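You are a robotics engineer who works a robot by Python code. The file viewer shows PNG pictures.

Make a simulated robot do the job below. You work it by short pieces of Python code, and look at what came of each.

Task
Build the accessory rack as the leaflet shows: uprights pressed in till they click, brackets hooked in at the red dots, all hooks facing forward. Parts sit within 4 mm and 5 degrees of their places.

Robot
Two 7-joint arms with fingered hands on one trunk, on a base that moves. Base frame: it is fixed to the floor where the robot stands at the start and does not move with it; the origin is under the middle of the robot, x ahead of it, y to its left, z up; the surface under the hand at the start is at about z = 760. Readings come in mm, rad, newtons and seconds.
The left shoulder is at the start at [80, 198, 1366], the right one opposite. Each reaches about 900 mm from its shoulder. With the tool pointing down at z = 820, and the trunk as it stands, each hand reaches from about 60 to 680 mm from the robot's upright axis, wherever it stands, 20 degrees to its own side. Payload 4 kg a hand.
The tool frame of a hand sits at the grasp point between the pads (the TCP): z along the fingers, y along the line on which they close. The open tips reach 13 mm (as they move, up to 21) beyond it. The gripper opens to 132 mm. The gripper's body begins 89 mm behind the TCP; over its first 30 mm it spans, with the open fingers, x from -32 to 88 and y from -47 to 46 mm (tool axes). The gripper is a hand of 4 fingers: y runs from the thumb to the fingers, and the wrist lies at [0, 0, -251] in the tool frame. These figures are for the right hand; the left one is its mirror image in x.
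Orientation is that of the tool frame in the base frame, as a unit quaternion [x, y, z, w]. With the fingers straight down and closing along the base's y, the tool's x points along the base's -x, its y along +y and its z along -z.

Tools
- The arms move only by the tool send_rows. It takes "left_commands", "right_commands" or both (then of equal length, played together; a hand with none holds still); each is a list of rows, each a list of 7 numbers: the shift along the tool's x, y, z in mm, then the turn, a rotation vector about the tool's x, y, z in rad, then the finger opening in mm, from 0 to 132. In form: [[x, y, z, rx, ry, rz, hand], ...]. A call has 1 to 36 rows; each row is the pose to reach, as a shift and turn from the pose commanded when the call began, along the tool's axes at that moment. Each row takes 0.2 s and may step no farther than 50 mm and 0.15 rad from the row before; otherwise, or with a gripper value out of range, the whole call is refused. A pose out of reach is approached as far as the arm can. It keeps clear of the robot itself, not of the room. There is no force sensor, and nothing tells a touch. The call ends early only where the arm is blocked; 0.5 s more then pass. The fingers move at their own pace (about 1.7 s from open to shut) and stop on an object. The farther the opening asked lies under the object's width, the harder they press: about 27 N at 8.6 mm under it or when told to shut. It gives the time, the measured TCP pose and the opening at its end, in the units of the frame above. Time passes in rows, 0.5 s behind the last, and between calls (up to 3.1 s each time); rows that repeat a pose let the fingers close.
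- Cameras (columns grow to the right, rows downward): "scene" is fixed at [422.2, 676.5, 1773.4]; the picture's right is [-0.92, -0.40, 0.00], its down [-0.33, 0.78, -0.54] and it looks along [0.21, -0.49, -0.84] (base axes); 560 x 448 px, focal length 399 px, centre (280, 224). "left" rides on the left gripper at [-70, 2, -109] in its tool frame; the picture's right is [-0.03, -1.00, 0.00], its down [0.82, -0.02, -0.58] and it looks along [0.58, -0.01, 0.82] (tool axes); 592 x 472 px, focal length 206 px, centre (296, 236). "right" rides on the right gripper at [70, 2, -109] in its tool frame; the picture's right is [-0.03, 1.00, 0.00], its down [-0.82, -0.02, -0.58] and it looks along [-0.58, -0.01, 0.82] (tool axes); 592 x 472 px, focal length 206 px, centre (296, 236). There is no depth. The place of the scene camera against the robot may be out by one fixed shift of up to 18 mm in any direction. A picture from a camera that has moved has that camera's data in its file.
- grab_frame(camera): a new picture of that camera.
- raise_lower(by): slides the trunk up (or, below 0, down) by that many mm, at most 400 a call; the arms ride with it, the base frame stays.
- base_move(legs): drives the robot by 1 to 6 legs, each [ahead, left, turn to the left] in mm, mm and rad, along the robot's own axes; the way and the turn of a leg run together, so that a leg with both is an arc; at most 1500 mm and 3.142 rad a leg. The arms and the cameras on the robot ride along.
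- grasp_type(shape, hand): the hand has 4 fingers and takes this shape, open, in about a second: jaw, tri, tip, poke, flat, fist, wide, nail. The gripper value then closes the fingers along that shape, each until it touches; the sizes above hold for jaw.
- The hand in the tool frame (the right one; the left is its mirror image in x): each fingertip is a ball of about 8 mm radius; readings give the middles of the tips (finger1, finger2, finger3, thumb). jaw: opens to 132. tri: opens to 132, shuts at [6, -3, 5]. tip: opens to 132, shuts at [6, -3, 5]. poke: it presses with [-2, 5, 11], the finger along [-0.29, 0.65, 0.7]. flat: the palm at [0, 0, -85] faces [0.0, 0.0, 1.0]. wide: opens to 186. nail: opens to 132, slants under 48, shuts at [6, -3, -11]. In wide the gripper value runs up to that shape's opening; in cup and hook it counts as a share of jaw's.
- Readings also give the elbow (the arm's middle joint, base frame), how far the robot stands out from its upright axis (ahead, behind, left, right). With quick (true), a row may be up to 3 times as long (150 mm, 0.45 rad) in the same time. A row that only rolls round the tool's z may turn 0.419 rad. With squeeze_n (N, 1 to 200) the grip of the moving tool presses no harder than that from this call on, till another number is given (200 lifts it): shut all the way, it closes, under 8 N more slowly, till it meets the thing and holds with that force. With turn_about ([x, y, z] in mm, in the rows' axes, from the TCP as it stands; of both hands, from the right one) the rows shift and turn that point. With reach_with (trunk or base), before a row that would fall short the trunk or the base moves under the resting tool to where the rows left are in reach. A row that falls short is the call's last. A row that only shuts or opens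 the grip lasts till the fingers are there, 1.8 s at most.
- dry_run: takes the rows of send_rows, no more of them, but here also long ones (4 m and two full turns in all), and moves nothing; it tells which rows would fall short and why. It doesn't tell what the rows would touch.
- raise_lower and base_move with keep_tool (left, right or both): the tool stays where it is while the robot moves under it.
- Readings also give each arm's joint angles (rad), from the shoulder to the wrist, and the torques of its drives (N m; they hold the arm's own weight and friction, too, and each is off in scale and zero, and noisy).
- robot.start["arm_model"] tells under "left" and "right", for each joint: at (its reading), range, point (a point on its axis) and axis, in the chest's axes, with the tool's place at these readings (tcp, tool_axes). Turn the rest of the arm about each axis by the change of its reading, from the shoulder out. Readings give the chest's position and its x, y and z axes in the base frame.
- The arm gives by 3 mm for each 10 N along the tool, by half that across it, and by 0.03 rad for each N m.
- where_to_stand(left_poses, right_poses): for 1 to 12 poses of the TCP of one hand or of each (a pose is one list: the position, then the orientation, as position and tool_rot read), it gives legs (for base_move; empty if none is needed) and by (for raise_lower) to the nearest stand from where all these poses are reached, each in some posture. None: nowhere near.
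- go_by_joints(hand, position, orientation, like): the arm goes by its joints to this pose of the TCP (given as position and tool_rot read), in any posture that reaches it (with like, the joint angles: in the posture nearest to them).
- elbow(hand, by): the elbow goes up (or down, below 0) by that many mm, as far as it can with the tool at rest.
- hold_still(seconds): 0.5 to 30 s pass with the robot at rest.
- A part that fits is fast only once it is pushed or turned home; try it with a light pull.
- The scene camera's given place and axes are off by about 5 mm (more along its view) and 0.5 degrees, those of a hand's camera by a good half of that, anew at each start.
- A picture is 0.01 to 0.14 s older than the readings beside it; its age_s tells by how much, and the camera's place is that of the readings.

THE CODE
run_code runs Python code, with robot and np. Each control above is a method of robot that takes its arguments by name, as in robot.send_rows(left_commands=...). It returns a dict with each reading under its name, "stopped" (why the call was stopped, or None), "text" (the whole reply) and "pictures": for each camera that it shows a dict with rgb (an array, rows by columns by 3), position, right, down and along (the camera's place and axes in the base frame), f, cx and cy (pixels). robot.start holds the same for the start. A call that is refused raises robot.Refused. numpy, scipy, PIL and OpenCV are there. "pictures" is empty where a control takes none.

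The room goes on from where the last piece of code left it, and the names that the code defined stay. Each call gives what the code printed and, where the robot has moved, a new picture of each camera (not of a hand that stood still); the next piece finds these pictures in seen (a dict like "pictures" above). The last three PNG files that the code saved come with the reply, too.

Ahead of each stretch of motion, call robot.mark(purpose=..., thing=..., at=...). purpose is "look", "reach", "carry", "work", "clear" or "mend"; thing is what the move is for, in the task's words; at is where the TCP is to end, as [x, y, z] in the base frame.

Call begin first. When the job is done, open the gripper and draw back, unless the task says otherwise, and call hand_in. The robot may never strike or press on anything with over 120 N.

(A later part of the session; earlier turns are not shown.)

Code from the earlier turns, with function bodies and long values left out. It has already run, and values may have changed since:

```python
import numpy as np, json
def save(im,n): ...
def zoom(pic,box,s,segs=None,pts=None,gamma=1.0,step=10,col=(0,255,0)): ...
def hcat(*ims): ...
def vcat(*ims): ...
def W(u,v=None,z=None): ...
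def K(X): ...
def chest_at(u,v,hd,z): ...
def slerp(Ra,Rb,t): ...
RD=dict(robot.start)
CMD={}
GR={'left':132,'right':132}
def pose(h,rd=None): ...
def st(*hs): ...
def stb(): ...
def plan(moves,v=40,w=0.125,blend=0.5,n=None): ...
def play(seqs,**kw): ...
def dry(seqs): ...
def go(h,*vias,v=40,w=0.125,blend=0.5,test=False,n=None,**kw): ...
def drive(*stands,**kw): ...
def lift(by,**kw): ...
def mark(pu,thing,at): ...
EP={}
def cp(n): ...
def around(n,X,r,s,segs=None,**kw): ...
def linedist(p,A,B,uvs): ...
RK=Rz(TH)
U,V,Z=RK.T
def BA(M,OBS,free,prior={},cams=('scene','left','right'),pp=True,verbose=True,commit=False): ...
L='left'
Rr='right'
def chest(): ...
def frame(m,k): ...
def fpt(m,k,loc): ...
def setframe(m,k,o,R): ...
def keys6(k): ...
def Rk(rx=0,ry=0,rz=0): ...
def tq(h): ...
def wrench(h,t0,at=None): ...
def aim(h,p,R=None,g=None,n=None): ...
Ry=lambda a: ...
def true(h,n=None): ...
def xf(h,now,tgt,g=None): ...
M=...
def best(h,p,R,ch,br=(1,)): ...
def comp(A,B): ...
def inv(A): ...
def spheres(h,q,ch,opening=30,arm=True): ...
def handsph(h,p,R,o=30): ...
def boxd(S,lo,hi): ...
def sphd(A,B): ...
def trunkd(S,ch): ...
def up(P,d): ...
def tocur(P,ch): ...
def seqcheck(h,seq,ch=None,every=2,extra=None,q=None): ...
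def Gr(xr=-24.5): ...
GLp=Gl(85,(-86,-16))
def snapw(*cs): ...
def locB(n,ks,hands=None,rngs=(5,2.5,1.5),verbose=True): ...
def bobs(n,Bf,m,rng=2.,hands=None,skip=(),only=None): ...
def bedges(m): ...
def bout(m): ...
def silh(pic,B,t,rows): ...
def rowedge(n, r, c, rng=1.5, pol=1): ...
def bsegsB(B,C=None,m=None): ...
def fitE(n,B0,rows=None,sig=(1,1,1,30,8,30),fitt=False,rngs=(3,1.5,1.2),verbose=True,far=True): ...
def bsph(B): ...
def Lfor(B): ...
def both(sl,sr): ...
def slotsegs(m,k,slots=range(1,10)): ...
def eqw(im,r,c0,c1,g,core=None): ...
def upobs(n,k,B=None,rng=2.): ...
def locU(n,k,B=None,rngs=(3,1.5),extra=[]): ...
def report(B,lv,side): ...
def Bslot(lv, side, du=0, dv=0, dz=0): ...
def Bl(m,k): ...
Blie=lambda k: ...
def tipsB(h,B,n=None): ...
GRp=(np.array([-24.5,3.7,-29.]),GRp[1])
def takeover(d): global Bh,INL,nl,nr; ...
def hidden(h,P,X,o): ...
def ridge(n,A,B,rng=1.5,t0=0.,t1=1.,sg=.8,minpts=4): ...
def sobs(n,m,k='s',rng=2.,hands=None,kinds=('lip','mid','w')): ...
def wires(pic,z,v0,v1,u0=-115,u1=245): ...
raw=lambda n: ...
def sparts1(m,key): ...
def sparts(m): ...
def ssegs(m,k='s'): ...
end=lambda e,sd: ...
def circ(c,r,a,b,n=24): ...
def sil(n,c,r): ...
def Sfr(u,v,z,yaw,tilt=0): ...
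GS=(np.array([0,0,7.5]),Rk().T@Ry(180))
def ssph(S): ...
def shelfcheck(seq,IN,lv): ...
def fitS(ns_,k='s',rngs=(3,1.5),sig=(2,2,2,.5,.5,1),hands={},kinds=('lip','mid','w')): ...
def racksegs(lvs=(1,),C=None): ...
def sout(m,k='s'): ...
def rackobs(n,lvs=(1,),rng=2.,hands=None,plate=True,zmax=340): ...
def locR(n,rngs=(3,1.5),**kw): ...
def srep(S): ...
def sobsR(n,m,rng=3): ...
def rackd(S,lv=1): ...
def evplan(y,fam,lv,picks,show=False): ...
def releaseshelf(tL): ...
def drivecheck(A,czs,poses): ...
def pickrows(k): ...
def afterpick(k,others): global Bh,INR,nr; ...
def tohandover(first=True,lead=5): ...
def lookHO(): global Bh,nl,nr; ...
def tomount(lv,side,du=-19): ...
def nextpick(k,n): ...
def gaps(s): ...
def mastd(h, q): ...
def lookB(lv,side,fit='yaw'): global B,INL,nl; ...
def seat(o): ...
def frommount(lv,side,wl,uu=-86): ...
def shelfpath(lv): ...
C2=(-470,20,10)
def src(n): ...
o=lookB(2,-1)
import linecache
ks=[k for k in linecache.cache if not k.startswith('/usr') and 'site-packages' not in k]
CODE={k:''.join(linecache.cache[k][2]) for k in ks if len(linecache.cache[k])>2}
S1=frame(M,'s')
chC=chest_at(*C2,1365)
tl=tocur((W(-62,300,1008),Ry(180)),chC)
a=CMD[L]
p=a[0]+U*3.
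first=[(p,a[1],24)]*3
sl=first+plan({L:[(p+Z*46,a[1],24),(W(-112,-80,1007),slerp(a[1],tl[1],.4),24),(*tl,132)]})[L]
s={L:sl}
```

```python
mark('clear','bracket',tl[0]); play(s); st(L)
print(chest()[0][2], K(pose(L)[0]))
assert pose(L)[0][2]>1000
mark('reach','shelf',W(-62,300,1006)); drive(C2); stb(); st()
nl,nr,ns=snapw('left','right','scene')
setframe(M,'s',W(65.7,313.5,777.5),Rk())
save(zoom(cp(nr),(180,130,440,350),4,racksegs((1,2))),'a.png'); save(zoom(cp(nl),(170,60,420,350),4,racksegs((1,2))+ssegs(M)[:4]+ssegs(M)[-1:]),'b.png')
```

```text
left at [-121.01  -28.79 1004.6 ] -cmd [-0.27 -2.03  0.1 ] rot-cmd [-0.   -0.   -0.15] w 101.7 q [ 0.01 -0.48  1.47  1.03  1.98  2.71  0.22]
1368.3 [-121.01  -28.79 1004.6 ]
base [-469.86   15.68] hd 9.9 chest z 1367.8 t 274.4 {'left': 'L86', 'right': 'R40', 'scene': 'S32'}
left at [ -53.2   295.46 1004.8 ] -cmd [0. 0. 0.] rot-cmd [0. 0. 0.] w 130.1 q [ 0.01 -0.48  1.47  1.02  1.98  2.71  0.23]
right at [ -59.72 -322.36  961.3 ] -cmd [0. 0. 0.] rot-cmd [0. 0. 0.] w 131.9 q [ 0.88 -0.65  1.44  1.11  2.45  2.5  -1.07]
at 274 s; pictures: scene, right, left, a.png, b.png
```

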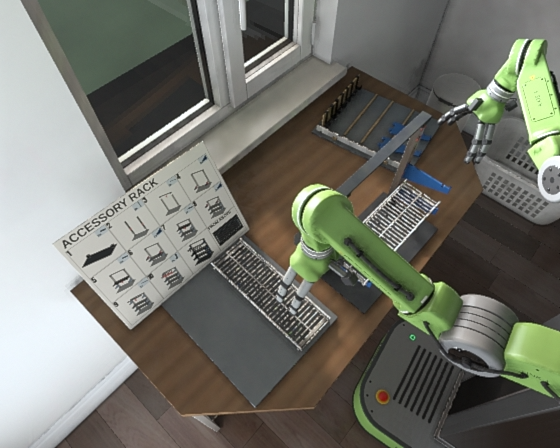

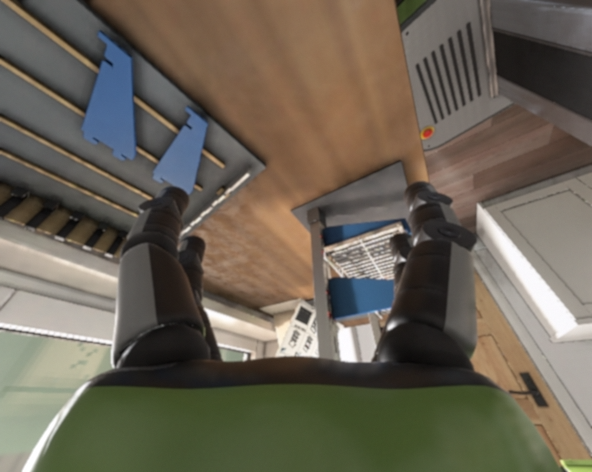

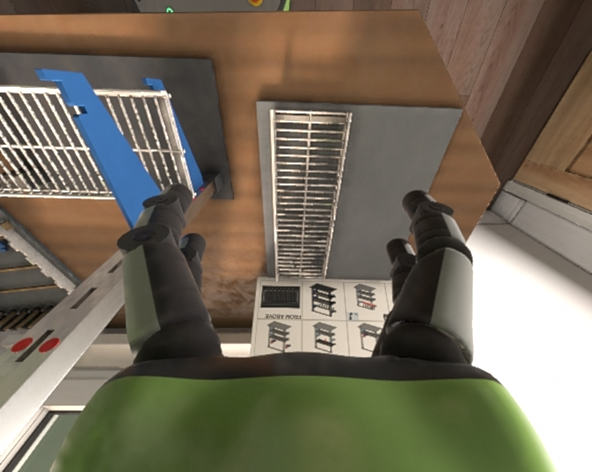

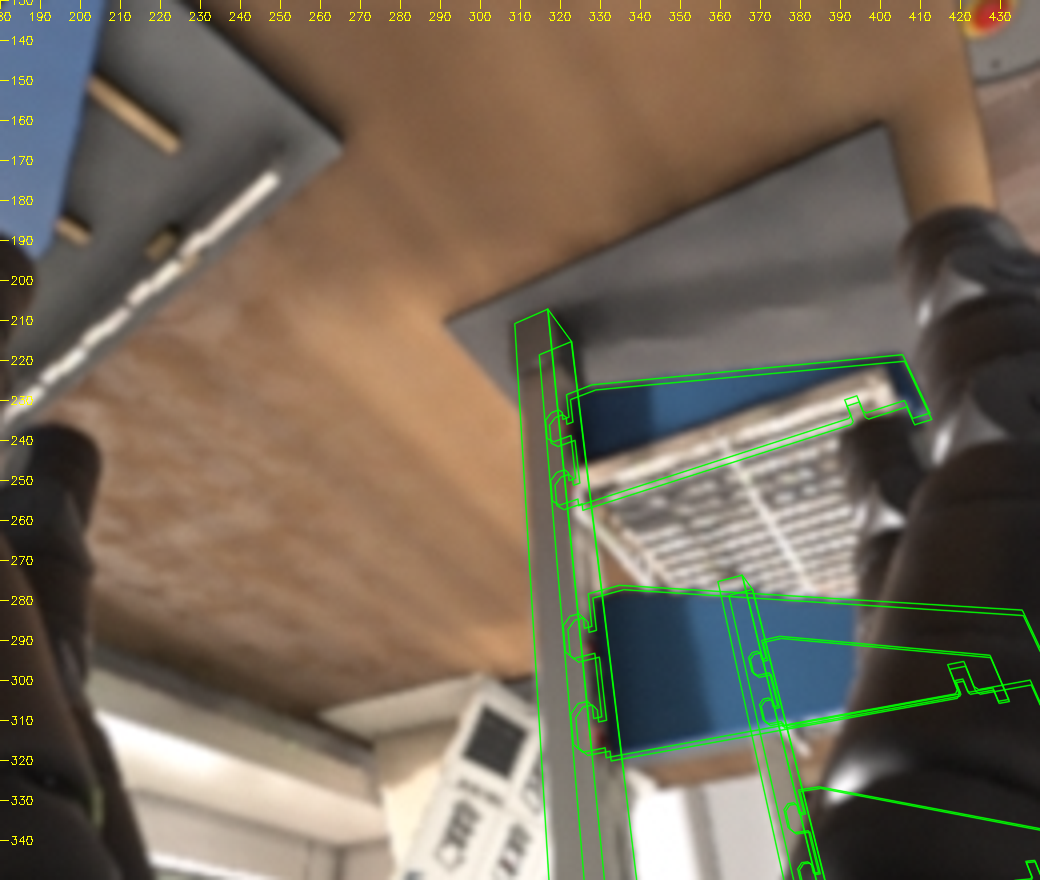

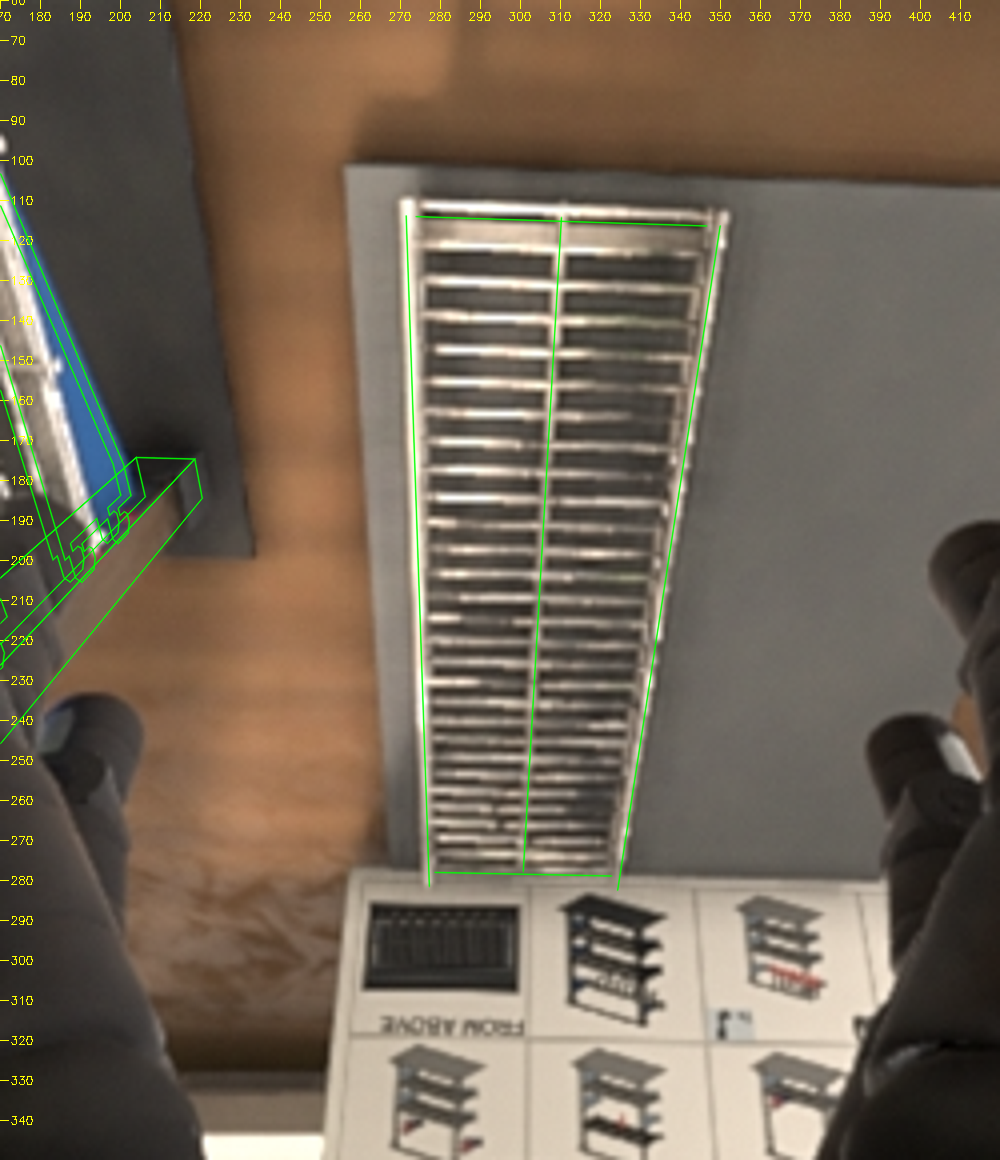

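```python
M['sx']=62.7
S=fitS([nl],rngs=(2,1.5),sig=(2,2,1.5,.3,.2,1))
gp=comp(S,GS); mark('reach','shelf',gp[0])
s=plan({L:[(W(25,310,895),Ry(180)),up(gp,36)]}); r=dry(s); seqcheck(L,s[L])
play(s); st(L); nl,ns=snapw('left','scene'); S=fitS([nl],rngs=(3,1.5),sig=(2,2,1.5,.3,.2,1))
save(zoom(cp(nl),(170,0,430,350),3,ssegs(M)),'a.png')
```

```text
sx=62.42(0.15) sy=313.13(0.13) sz=777.71(0.40) srx=-0.01(0.26) sry=0.10(0.17) srz=-0.26(0.07)
rms {'L87': 0.38}
52
8 rows: every row is in reach
left fingertips at the last pose, as now bent (base frame): [[572.0, 259.0, 817.0], [606.0, 247.0, 817.0], [657.0, 386.0, 817.0], [622.0, 398.0, 817.0]]
1 [-45. 297. 993.] [ 0.   -0.46  1.49  0.93  2.1   2.57  0.36] m 0.17 frame 51 low 980
3 [ -7. 304. 940.] [ 0.   -0.2   1.1   1.    2.2   2.44  0.46] m 0.42 frame 56 low 927
5 [ 32. 310. 879.] [0.   0.2  0.39 1.24 2.28 2.33 0.54] m 0.54 frame 62 low 866
7 [ 59. 313. 828.] [-0.    0.37  0.19  1.09  2.46  2.03  0.72] m 0.40 frame 70 low 815
8 [ 62. 313. 821.] [-0.    0.31  0.37  0.9   2.51  1.95  0.76] m 0.35 frame 71 low 808
left at [ 63.55 312.17 821.3 ] -cmd [ 1.11 -0.96  0.09] rot-cmd [-0.    0.01  0.14] w 130.1 q [0.   0.25 0.54 0.76 2.54 1.89 0.79]
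sx=64.90(0.05) sy=312.65(0.10) sz=777.68(0.14) srx=0.01(0.16) sry=0.06(0.07) srz=-0.28(0.06)
rms {'L88': 0.62}
61
at 276 s; pictures: scene, left, a.png
```

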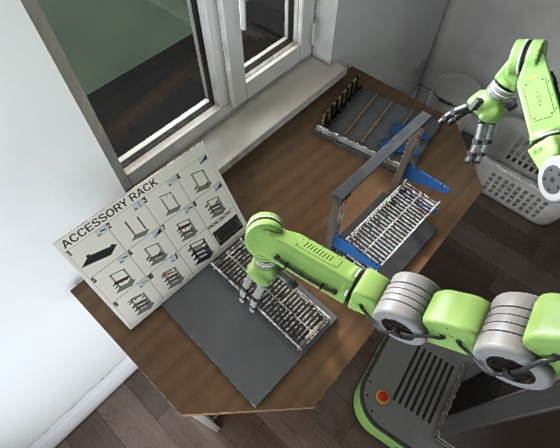

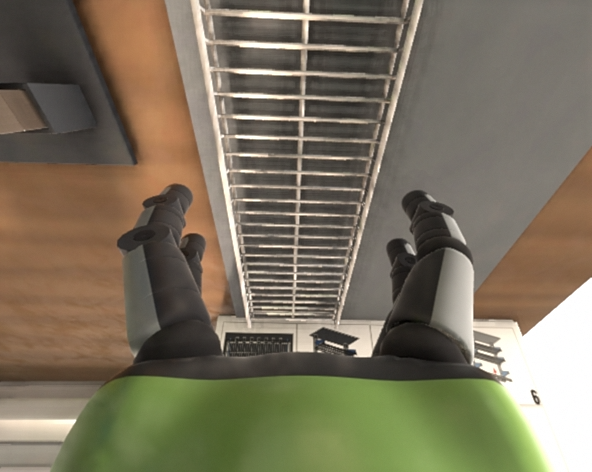

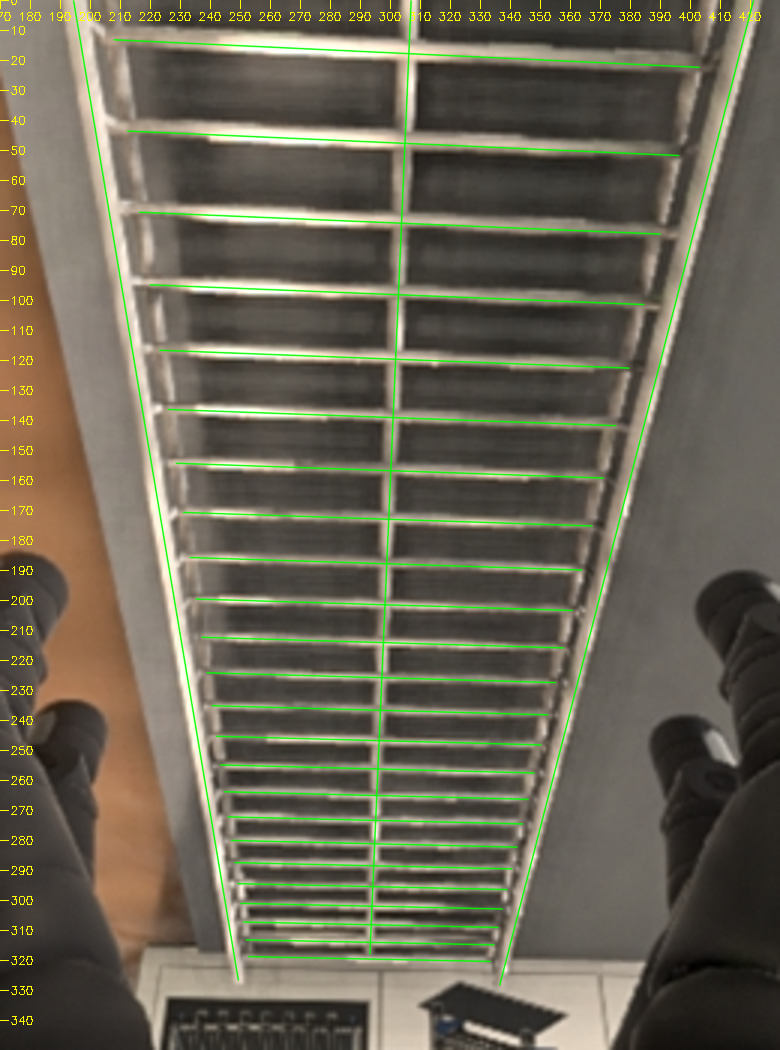

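```python
gp=comp(frame(M,'s'),GS); p,R,_=aim(L,*gp); a=CMD[L]
play({L:[(a[0]+(p-a[0])*t,slerp(a[1],R,t),132) for t in(.15,.45,.75,.93,1)]+[(p,R,0)]*5},squeeze_n=20); st(L); print(RD['left_fingertips'])
nl,ns=snapw('left','scene')
S=fitS([nl]); INS=comp(inv(true(L)),S); print(inv(INS)[0])
save(zoom(cp(nl),(130,0,470,350),2,ssegs(M)),'a.png')
```

```text
left at [ 63.43 311.91 784.7 ] -cmd [-0.15 -2.54 -0.01] rot-cmd [ 0.17  0.22 -0.13] w 106.3 q [0.   0.33 0.41 0.7  2.61 1.74 0.85]
[[-17.7, 60.7, 4.7], [17.8, 61.0, 5.6], [17.7, -61.5, 4.7], [-18.7, -61.2, 6.6]]
sx=64.46(0.05) sy=312.99(0.13) sz=778.06(0.11) srx=0.08(0.16) sry=0.21(0.06) srz=-0.34(0.09)
rms {'L89': 0.6}
52
[-0.48 -0.81  7.3 ]
at 280 s; pictures: scene, left, a.png
```

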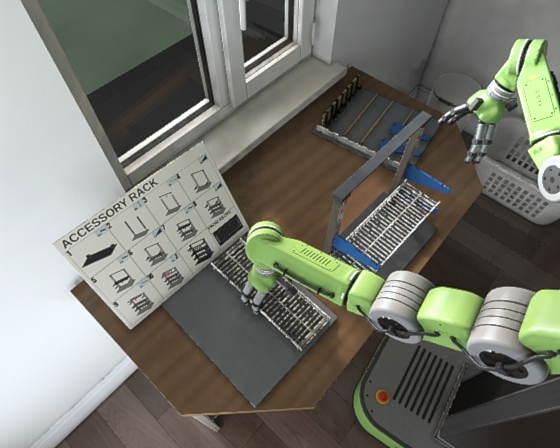

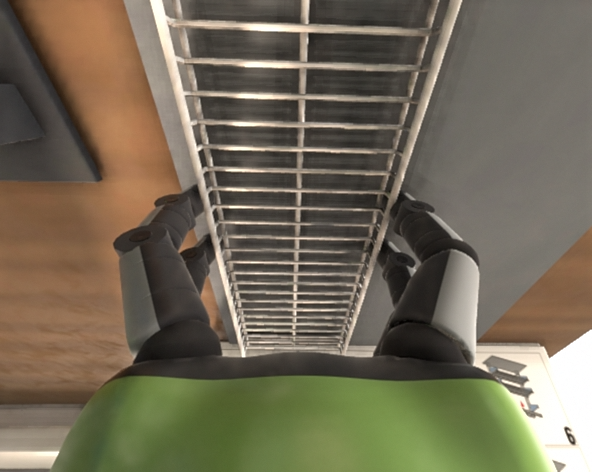

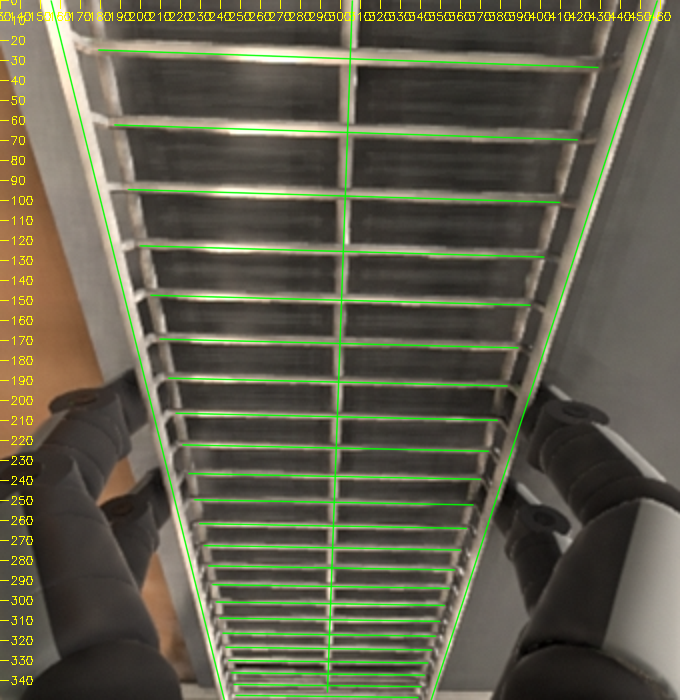

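```python
mark('carry','shelf',W(-67,0,977))
a=CMD[L]; play({L:[(a[0]+RK@[-d*.08,0,d],a[1],0) for d in(3,10,22,34)]})
lift(1427-chest()[0][2]); stb(); st()
nl,nr,ns=snapw('left','right','scene'); setframe(M,'s',*comp(true(L),INS)); S=fitS([nl]); INS=comp(inv(true(L)),S); print(inv(INS)[0])
save(zoom(cp(nl),(130,0,470,350),2,ssegs(M)),'a.png')
s=plan({L:[comp(S,inv(INS)) for S in shelfpath(2)]},v=35,w=.11); dry(s); shelfcheck(s[L],INS,2)
print([round(mastd(L,best(L,*P[:2],chest())[0])) for P in s[L]])
qr=np.array(RD['right_joint angles']); SRr=spheres(Rr,qr,chest(),132); print([round(sphd(SRr,ssph(comp(P[:2],INS)))) for P in s[L]], [round(trunkd(ssph(comp(P[:2],INS)),chest())) for P in s[L]])
```

```text
base [-469.86   15.68] hd 9.9 chest z 1425.1 t 282.1 {'left': 'L89', 'right': 'R41', 'scene': 'S35'}
left at [ 62.13 314.31 875.5 ] -cmd [0. 0. 0.] rot-cmd [0. 0. 0.] w 106.0 q [0.01 0.25 0.54 0.78 2.54 1.89 0.78]
right at [ -57.95 -324.59 1018.3 ] -cmd [0. 0. 0.] rot-cmd [0. 0. 0.] w 131.9 q [ 0.88 -0.65  1.44  1.11  2.46  2.5  -1.06]
sx=62.28(0.05) sy=315.54(0.13) sz=868.36(0.11) srx=-0.01(0.17) sry=-0.24(0.06) srz=-0.51(0.09)
rms {'L90': 0.75}
52
[-0.59 -1.09  7.65]
23 rows: every row is in reach
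left fingertips at the last pose, as now bent (base frame): [[433.0, 36.0, 994.0], [445.0, 69.0, 993.0], [331.0, 111.0, 991.0], [318.0, 76.0, 991.0]]
1 [ 56. 314. 887.] [0.   0.33 0.28 1.05 2.46 2.04 0.72] m 0.41 shelf-upright 95 shelf-bracket 105 hand-upright 80 arm-bar 84
2 [ 42. 314. 911.] [0.01 0.36 0.12 1.3  2.34 2.23 0.64] m 0.52 shelf-upright 93 shelf-bracket 98 hand-upright 77 arm-bar 87
3 [ 26. 313. 940.] [0.01 0.15 0.49 1.2  2.27 2.34 0.62] m 0.53 shelf-upright 91 shelf-bracket 90 hand-upright 74 arm-bar 97
4 [ 10. 312. 964.] [ 0.02 -0.06  0.88  1.02  2.27  2.34  0.67] m 0.53 shelf-upright 89 shelf-bracket 79 hand-upright 72 arm-bar 98
5 [ -5. 309. 981.] [ 0.02 -0.19  1.11  0.92  2.27  2.34  0.75] m 0.52 shelf-upright 86 shelf-bracket 67 hand-upright 68 arm-bar 92
6 [-19. 304. 991.] [ 0.01 -0.23  1.08  1.05  2.19  2.45  0.76] m 0.41 shelf-upright 82 shelf-bracket 52 hand-upright 64 arm-bar 87
7 [-33. 298. 995.] [ 0.   -0.32  1.17  1.05  2.19  2.45  0.87] m 0.41 shelf-upright 78 shelf-bracket 36 hand-upright 60 arm-bar 83
8 [-46. 292. 998.] [-0.01 -0.41  1.24  1.06  2.19  2.45  0.99] m 0.41 shelf-upright 75 shelf-bracket 25 hand-upright 57 arm-bar 79
9 [ -59.  285. 1001.] [-0.02 -0.49  1.31  1.08  2.19  2.45  1.11] m 0.35 shelf-upright 73 shelf-bracket 17 hand-upright 55 arm-bar 77
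10 [ -71.  275. 1004.] [-0.04 -0.56  1.35  1.1   2.2   2.45  1.24] m 0.30 shelf-upright 70 shelf-bracket 18 hand-upright 52 arm-bar 74
11 [ -80.  264. 1006.] [-0.07 -0.54  1.23  1.26  2.1   2.58  1.27] m 0.28 shelf-upright 66 shelf-bracket 23 hand-upright 47 arm-bar 69
12 [ -88.  250. 1007.] [-0.11 -0.59  1.26  1.29  2.1   2.58  1.42] m 0.28 shelf-upright 61 shelf-bracket 28 hand-upright 42 arm-bar 63
13 [ -95.  233. 1008.] [-0.15 -0.62  1.27  1.31  2.1   2.58  1.57] m 0.28 shelf-upright 55 shelf-bracket 29 hand-upright 36 arm-bar 57
14 [ -99.  215. 1008.] [-0.21 -0.64  1.28  1.32  2.1   2.58  1.74] m 0.29 shelf-upright 50 shelf-bracket 29 hand-upright 31 arm-bar 50
15 [-104.  196. 1009.] [-0.27 -0.66  1.29  1.33  2.11  2.57  1.9 ] m 0.29 shelf-upright 47 shelf-bracket 30 hand-upright 30 arm-bar 47
16 [-107.  174. 1009.] [-0.34 -0.66  1.29  1.33  2.11  2.57  2.07] m 0.29 shelf-upright 45 shelf-bracket 30 hand-upright 26 arm-bar 46
17 [-108.  147. 1009.] [-0.42 -0.64  1.29  1.32  2.11  2.57  2.22] m 0.29 shelf-upright 43 shelf-bracket 30 hand-upright 24 arm-bar 46
18 [-107.  117. 1009.] [-0.51 -0.6   1.27  1.28  2.11  2.57  2.36] m 0.30 shelf-upright 41 shelf-bracket 30 hand-upright 25 arm-bar 45
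19 [-105.   83. 1008.] [-0.6  -0.53  1.25  1.24  2.12  2.56  2.49] m 0.30 shelf-upright 39 shelf-bracket 29 hand-upright 41 arm-bar 43
20 [ -99.   51. 1007.] [-0.67 -0.43  1.19  1.2   2.12  2.56  2.6 ] m 0.30 shelf-upright 36 shelf-bracket 28 hand-upright 64 arm-bar 37
21 [ -85.   22. 1002.] [-0.72 -0.28  1.07  1.17  2.13  2.54  2.67] m 0.32 shelf-upright 22 shelf-bracket 13 hand-upright 88 arm-bar 24
22 [-74.   5. 998.] [-0.74 -0.18  0.97  1.17  2.13  2.53  2.7 ] m 0.30 shelf-upright 11 shelf-bracket 6 hand-upright 75 arm-bar 13
23 [-70.  -1. 997.] [-0.75 -0.15  0.93  1.17  2.13  2.53  2.71] m 0.29 shelf-upright 7 shelf-bracket 8 hand-upright 68 arm-bar 10
[115, 120, 87, 53, 30, 23, 22, 23, 25, 28, 32, 39, 47, 58, 69, 81, 94, 107, 117, 119, 111, 103, 99]
[506, 485, 459, 435, 412, 391, 372, 355, 340, 325, 312, 301, 291, 270, 250, 232, 215, 201, 178, 146, 118, 102, 96] [286, 274, 258, 244, 231, 220, 206, 189, 169, 154, 145, 142, 142, 145, 149, 154, 158, 162, 169, 179, 195, 206, 210]
at 282 s; pictures: scene, right, left, a.png
```

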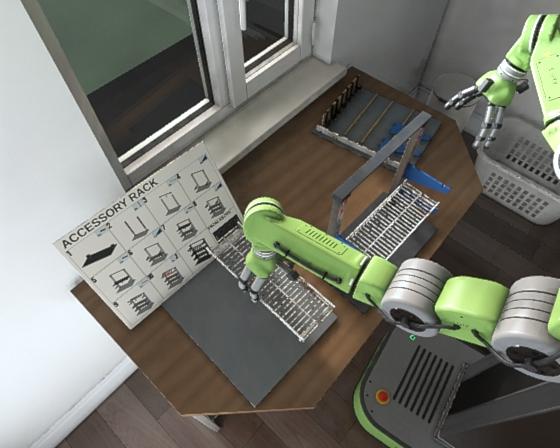

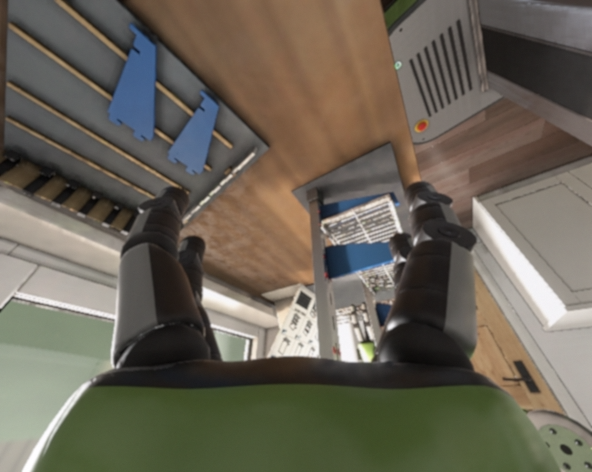

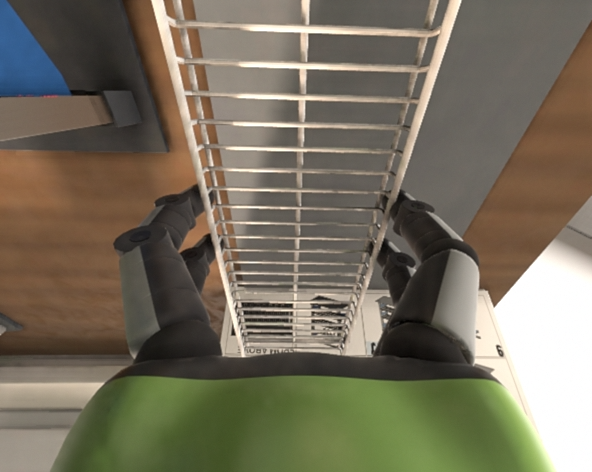

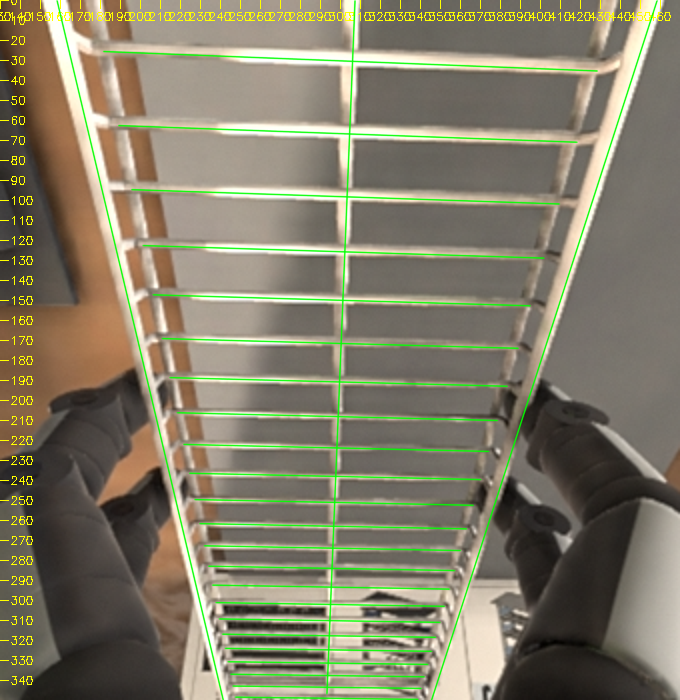

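```python
play(s); st(L)
nl,nr,ns=snapw('left','right','scene'); setframe(M,'s',*comp(true(L),INS)); srep(frame(M,'s'))
S=fitS([nl],rngs=(3,1.5),sig=(1,2,1,1,1,1),kinds=('lip','mid','w')); srep(S); print(inv(comp(inv(true(L)),S))[0])
locR(nr)
save(hcat(zoom(cp(nr),(280,200,420,340),5),zoom(cp(nr),(280,200,420,340),5,racksegs((2,))+sout(M))),'a.png')
save(zoom(cp(nl),(130,150,470,355),3,racksegs((2,))+sout(M)),'b.png')
save(hcat(around(ns,W(-67,150,976),40,8),around(ns,W(-67,150,976),40,8,racksegs((2,))+sout(M))),'c.png')
```

```text
left at [-70.12  -2.25 997.2 ] -cmd [-0.07 -1.67  0.03] rot-cmd [ 0.25 -0.11  0.35] w 105.9 q [-0.76  0.04  0.54  1.48  1.93  2.77  2.52]
shelf [-71.25  -1.94 989.86] rot uvz [ 0.2  -1.15  0.3 ]
sx=-69.81(0.12) sy=-1.90(0.05) sz=989.48(0.11) srx=-0.67(0.14) sry=-1.08(0.14) srz=90.40(0.08)
rms {'L91': 0.61}
53
shelf [-69.81  -1.9  989.48] rot uvz [ 0.26 -1.12  0.41]
[-0.6   0.35  8.07]
R43 shift [-1.37  0.12  1.49] rot [-2.34  1.96 -5.9 ] sd [0.67 0.6  0.98 1.82 1.74 1.29] rms 1.14 n 34
at 287 s; pictures: scene, left, a.png, b.png, c.png
```

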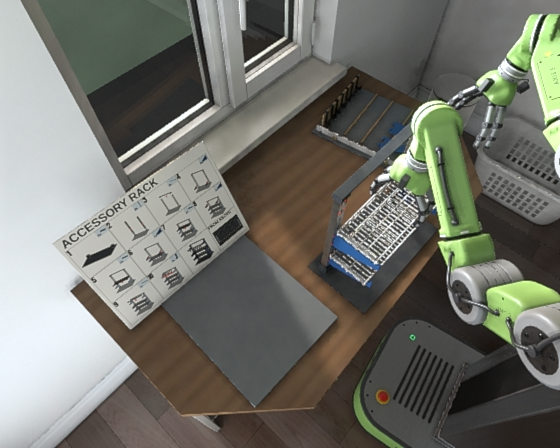

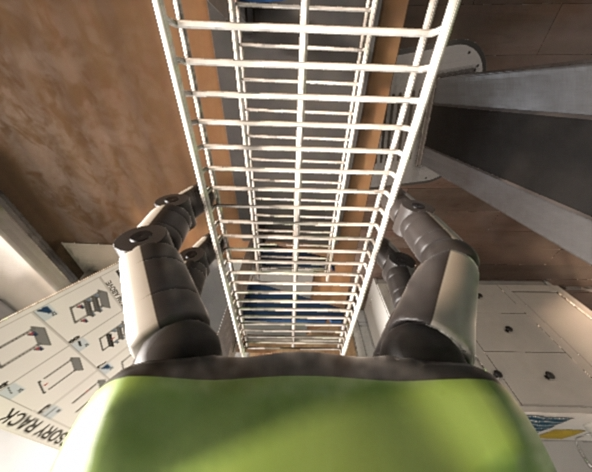

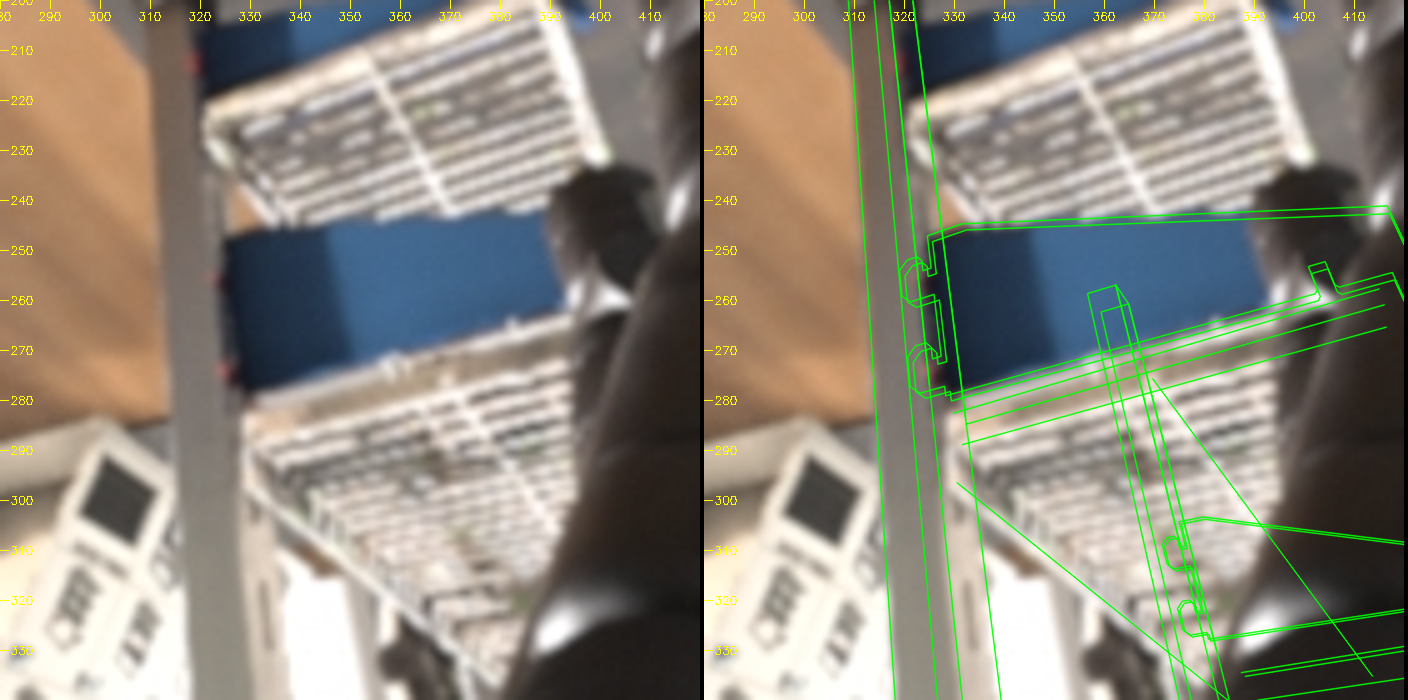

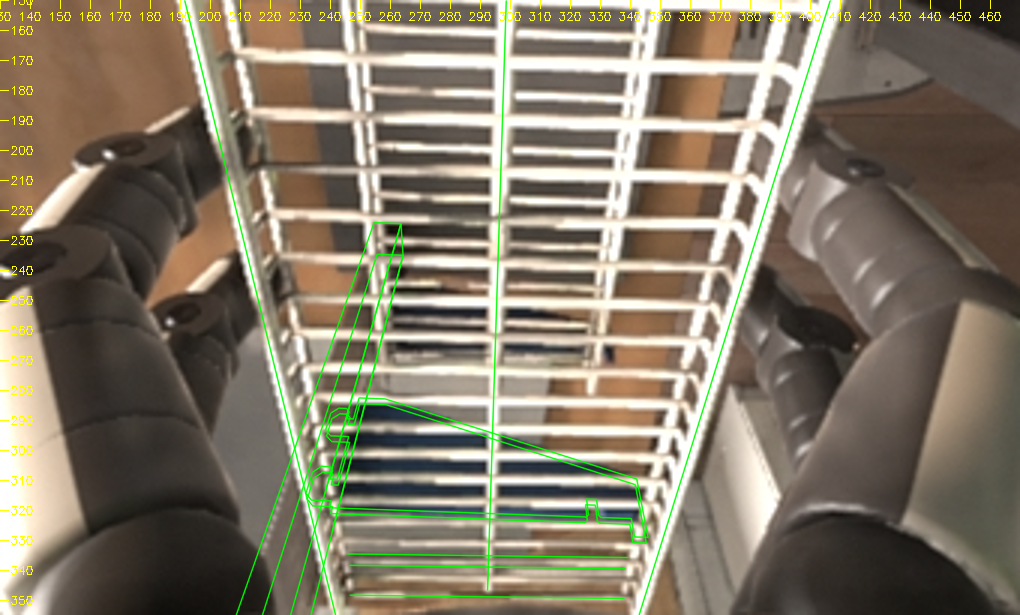

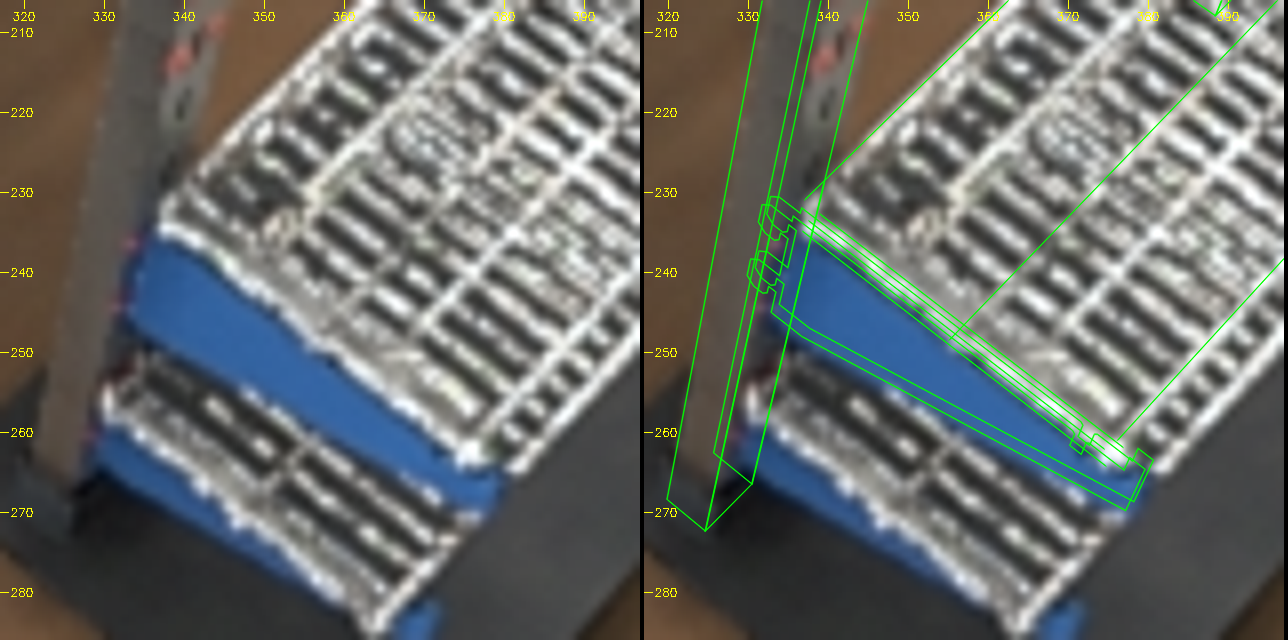

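```python
S0=S
def sobsR2(n,m,rng=3):
    ob=[]; c=cp(n)
    for a,b in(([-160,-54.4,10.25],[-110,-54.4,10.25]),([-110,-54.4,10.25],[-60,-54.4,10.25]),([-155,0,-2.9],[-110,0,-2.9]),([-166,-45,0],[-166,-6,0]),([-166,6,0],[-166,25,0])):
        f=lambda m,a=a,b=b:(fpt(m,'s',a),fpt(m,'s',b)); e=ridge(n,*f(m),rng=rng,sg=1.)
        if e is not None: ob.append((n,f,e,.4)); print(a,(linedist(c,*f(m),e)).round(1))
    return ob
ob=sobsR2(nr,M)
m,rs=BA(M,ob,keys6('s'),{k:(M[k],s) for k,s in zip(keys6('s'),(2,2,1.,.15,.15,.15))},cams=(),pp=None); srep(frame(m,'s'))
# check of the same camera against shelf 1
m1=dict(M); setframe(m1,'s',*S1); sobsR2(nr,m1)
print(K(cp(nr)['position']))
save(hcat(zoom(cp(nr),(310,205,400,330),7,sout(m)+sout(m1))),'a.png')
```

```text
[-160, -54.4, 10.25] [1.  0.8]
[-110, -54.4, 10.25] [0.6 0.9]
[-155, 0, -2.9] [0.9 1.1]
[-166, -45, 0] [0.1 0.7]
[-166, 6, 0] [0.7 1. ]
sx=-68.62(0.56) sy=-1.25(1.27) sz=989.94(0.61) srx=-0.66(0.14) sry=-1.05(0.15) srz=90.39(0.14)
rms {'R43': 0.48}
shelf [-68.62  -1.25 989.94] rot uvz [ 0.24 -1.09  0.4 ]
[-160, -54.4, 10.25] [-0.1  0.2]
[-110, -54.4, 10.25] [2.3 2.3]
[-155, 0, -2.9] [0.3 0.2]
[-166, -45, 0] [-1.6 -0.5]
[-166, 6, 0] [-1.  -0.4]
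[-111.36 -409.03 1106.76]
at 287 s; pictures: a.png
```

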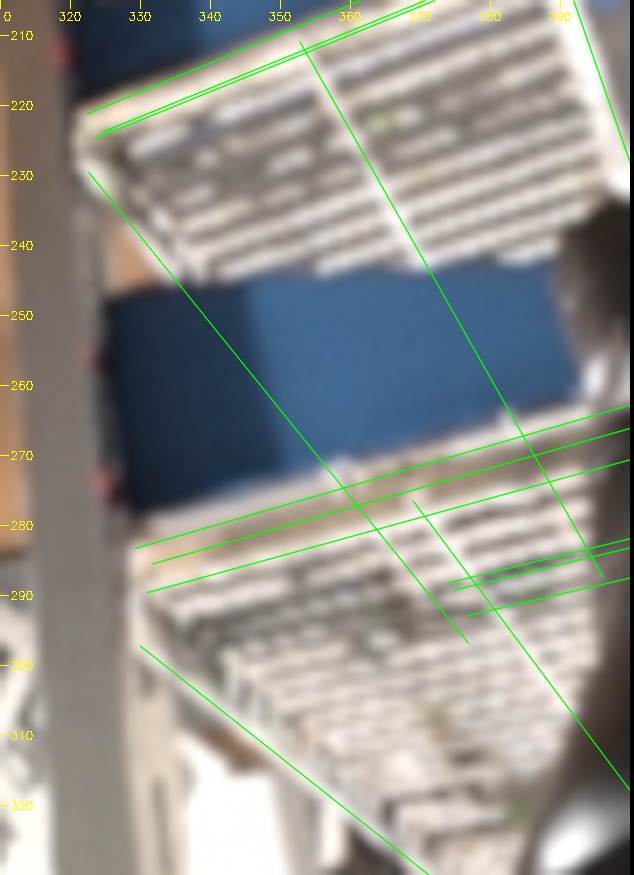

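```python
S=(W(-69.1,-1.3,989.6),S0[1]); t0=tq(L)
go(L,xf(L,S,Sfr(-67.6,.35,969.5,90,-.4)),n=6); st(L); print(wrench(L,t0))
nl,nr,ns=snapw('left','right','scene'); EP[nr]=EP['R43'].copy(); INS=comp(inv(true(L,'L91')),S0); setframe(M,'s',*comp(true(L),INS)); S=fitS([nl],rngs=(3,1.5),sig=(1,2,1,1,1,1)); srep(S); print(inv(comp(inv(true(L)),S))[0])
ob=sobsR2(nr,M)
save(hcat(zoom(cp(nr),(310,230,410,320),7),zoom(cp(nr),(310,230,410,320),7,racksegs((2,))+sout(M))),'a.png')
save(zoom(cp(nl),(200,260,400,355),6,racksegs((2,))+sout(M)),'b.png')
save(hcat(around(ns,W(-67,150,966),40,8),around(ns,W(-67,150,966),40,8,racksegs((2,))+sout(M))),'c.png')
```

```text
left at [-69.05   0.05 978.5 ] -cmd [-0.59 -1.05  1.41] rot-cmd [ 0.11 -0.41  0.18] w 105.9 q [-0.74  0.07  0.43  1.51  2.03  2.66  2.59]
(array([-0.23, -0.64,  0.94]), array([ 0.49,  0.29, -0.07]))
sx=-68.21(0.12) sy=0.88(0.05) sz=970.11(0.11) srx=-0.65(0.14) sry=-0.51(0.14) srz=89.88(0.08)
rms {'L92': 0.7}
52
shelf [-68.21   0.88 970.11] rot uvz [-0.09 -0.74 -0.12]
[-0.61  0.26  8.1 ]
[-160, -54.4, 10.25] [0.2 0.3]
[-110, -54.4, 10.25] [0.5 0.4]
[-155, 0, -2.9] [0.4 0.9]
[-166, -45, 0] [-0.6 -0.2]
[-166, 6, 0] [-0.1  0.1]
at 289 s; pictures: scene, left, a.png, b.png, c.png
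```

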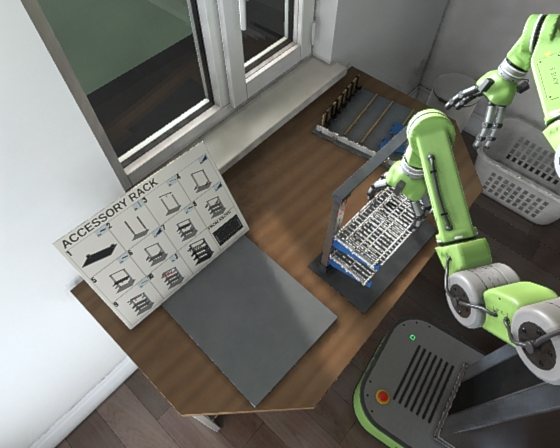

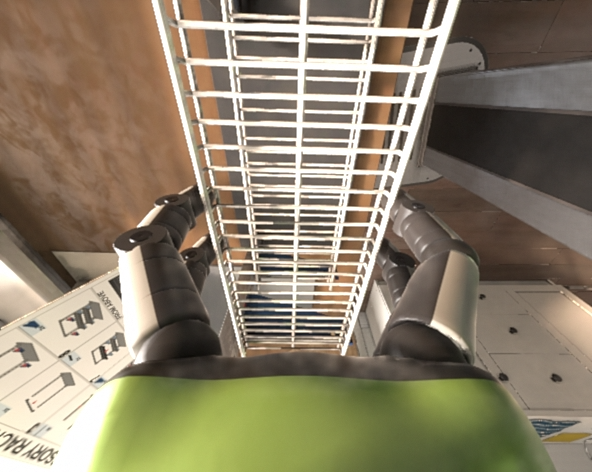

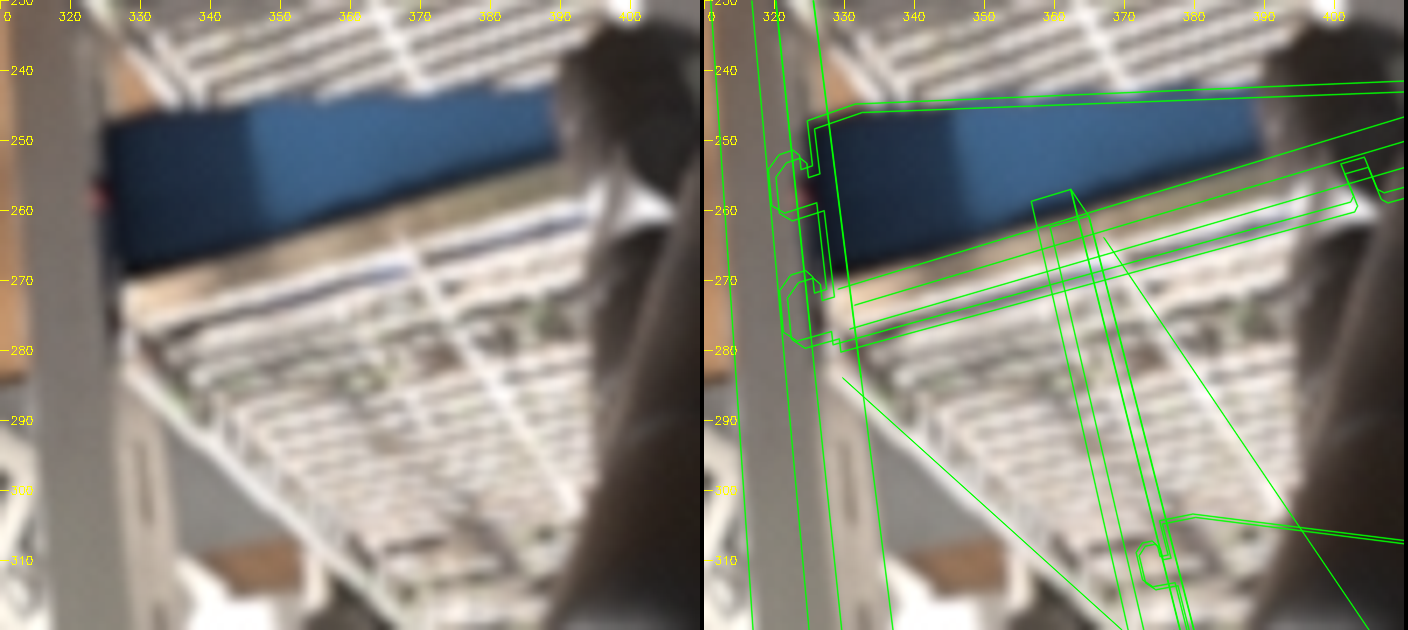

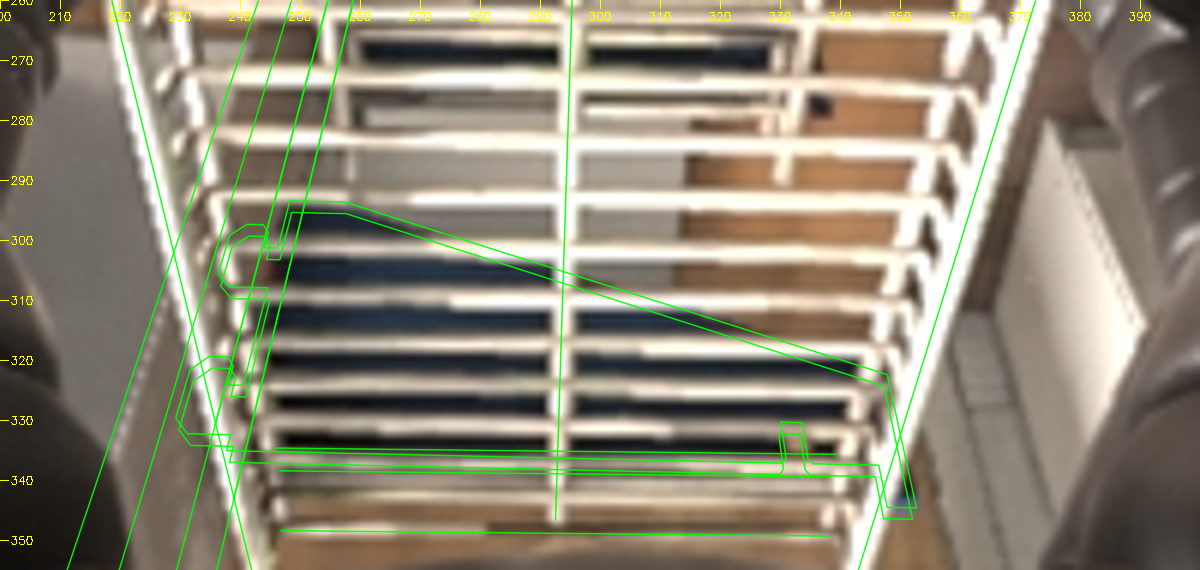

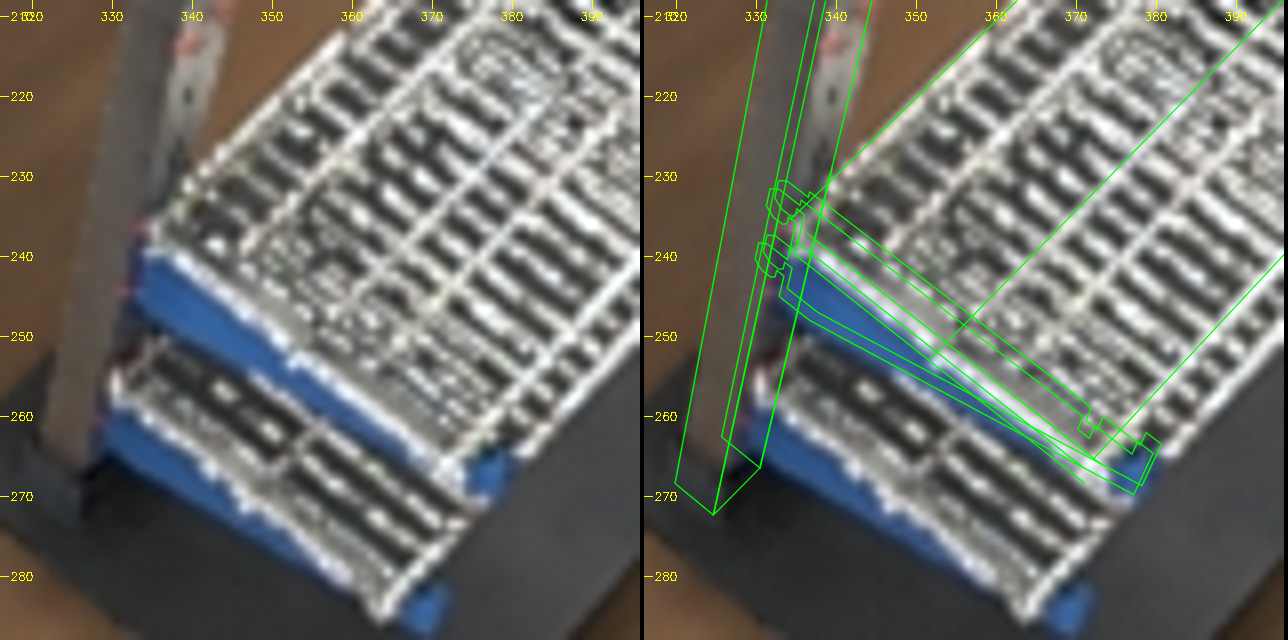

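```python
a=CMD[L]; p=a[0]-Z*2.0; mark('clear','shelf',p+Z*40)
play({L:[(p,a[1],0)]*2+[(p,a[1],132)]*3+[(p+RK@[-.06*d,0,d],a[1],132) for d in(6,20,34,40)]}); st(L)
nl,nr,ns=snapw('left','right','scene'); EP[nr]=EP['R43'].copy()
S=fitS([nl],rngs=(3,1.5),sig=(2,2,2,1,1,1)); srep(S); S2=S; ob=sobsR2(nr,M); TOPZ=984
save(hcat(zoom(cp(nr),(310,230,410,320),7),zoom(cp(nr),(310,230,410,320),7,racksegs((2,))+sout(M))),'a.png')
save(vcat(zoom(cp(nl),(210,270,380,350),6),zoom(cp(nl),(210,270,380,350),6,racksegs((2,))+sout(M))),'b.png')
for k in('b1','b2','b3'): P=comp(Blie(k),GRp); print(k,K(P[0]).round(1),(RK.T@P[1]).round(2).tolist())
print(GRp,GLp); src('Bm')
```

```text
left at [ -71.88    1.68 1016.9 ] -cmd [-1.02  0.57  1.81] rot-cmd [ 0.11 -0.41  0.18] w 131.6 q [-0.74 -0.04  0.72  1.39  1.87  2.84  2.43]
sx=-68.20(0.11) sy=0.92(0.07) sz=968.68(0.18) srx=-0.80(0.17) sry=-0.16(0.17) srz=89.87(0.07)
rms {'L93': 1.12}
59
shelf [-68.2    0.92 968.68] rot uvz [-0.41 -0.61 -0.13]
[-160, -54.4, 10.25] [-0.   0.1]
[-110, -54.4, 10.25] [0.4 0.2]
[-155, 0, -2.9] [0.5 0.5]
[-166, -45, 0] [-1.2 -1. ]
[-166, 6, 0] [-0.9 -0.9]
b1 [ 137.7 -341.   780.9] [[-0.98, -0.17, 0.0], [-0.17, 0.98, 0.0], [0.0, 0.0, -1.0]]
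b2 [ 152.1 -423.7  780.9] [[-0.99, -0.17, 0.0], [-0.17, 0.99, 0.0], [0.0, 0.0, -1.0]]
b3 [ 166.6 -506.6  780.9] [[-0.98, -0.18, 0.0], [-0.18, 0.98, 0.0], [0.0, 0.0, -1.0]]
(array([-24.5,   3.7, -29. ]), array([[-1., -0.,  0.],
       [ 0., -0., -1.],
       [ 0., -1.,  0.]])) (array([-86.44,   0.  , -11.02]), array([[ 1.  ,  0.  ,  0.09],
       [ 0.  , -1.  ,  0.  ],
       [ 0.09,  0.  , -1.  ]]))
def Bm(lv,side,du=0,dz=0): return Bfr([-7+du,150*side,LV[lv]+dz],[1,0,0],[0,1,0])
at 293 s; pictures: scene, left, a.png, b.png
```

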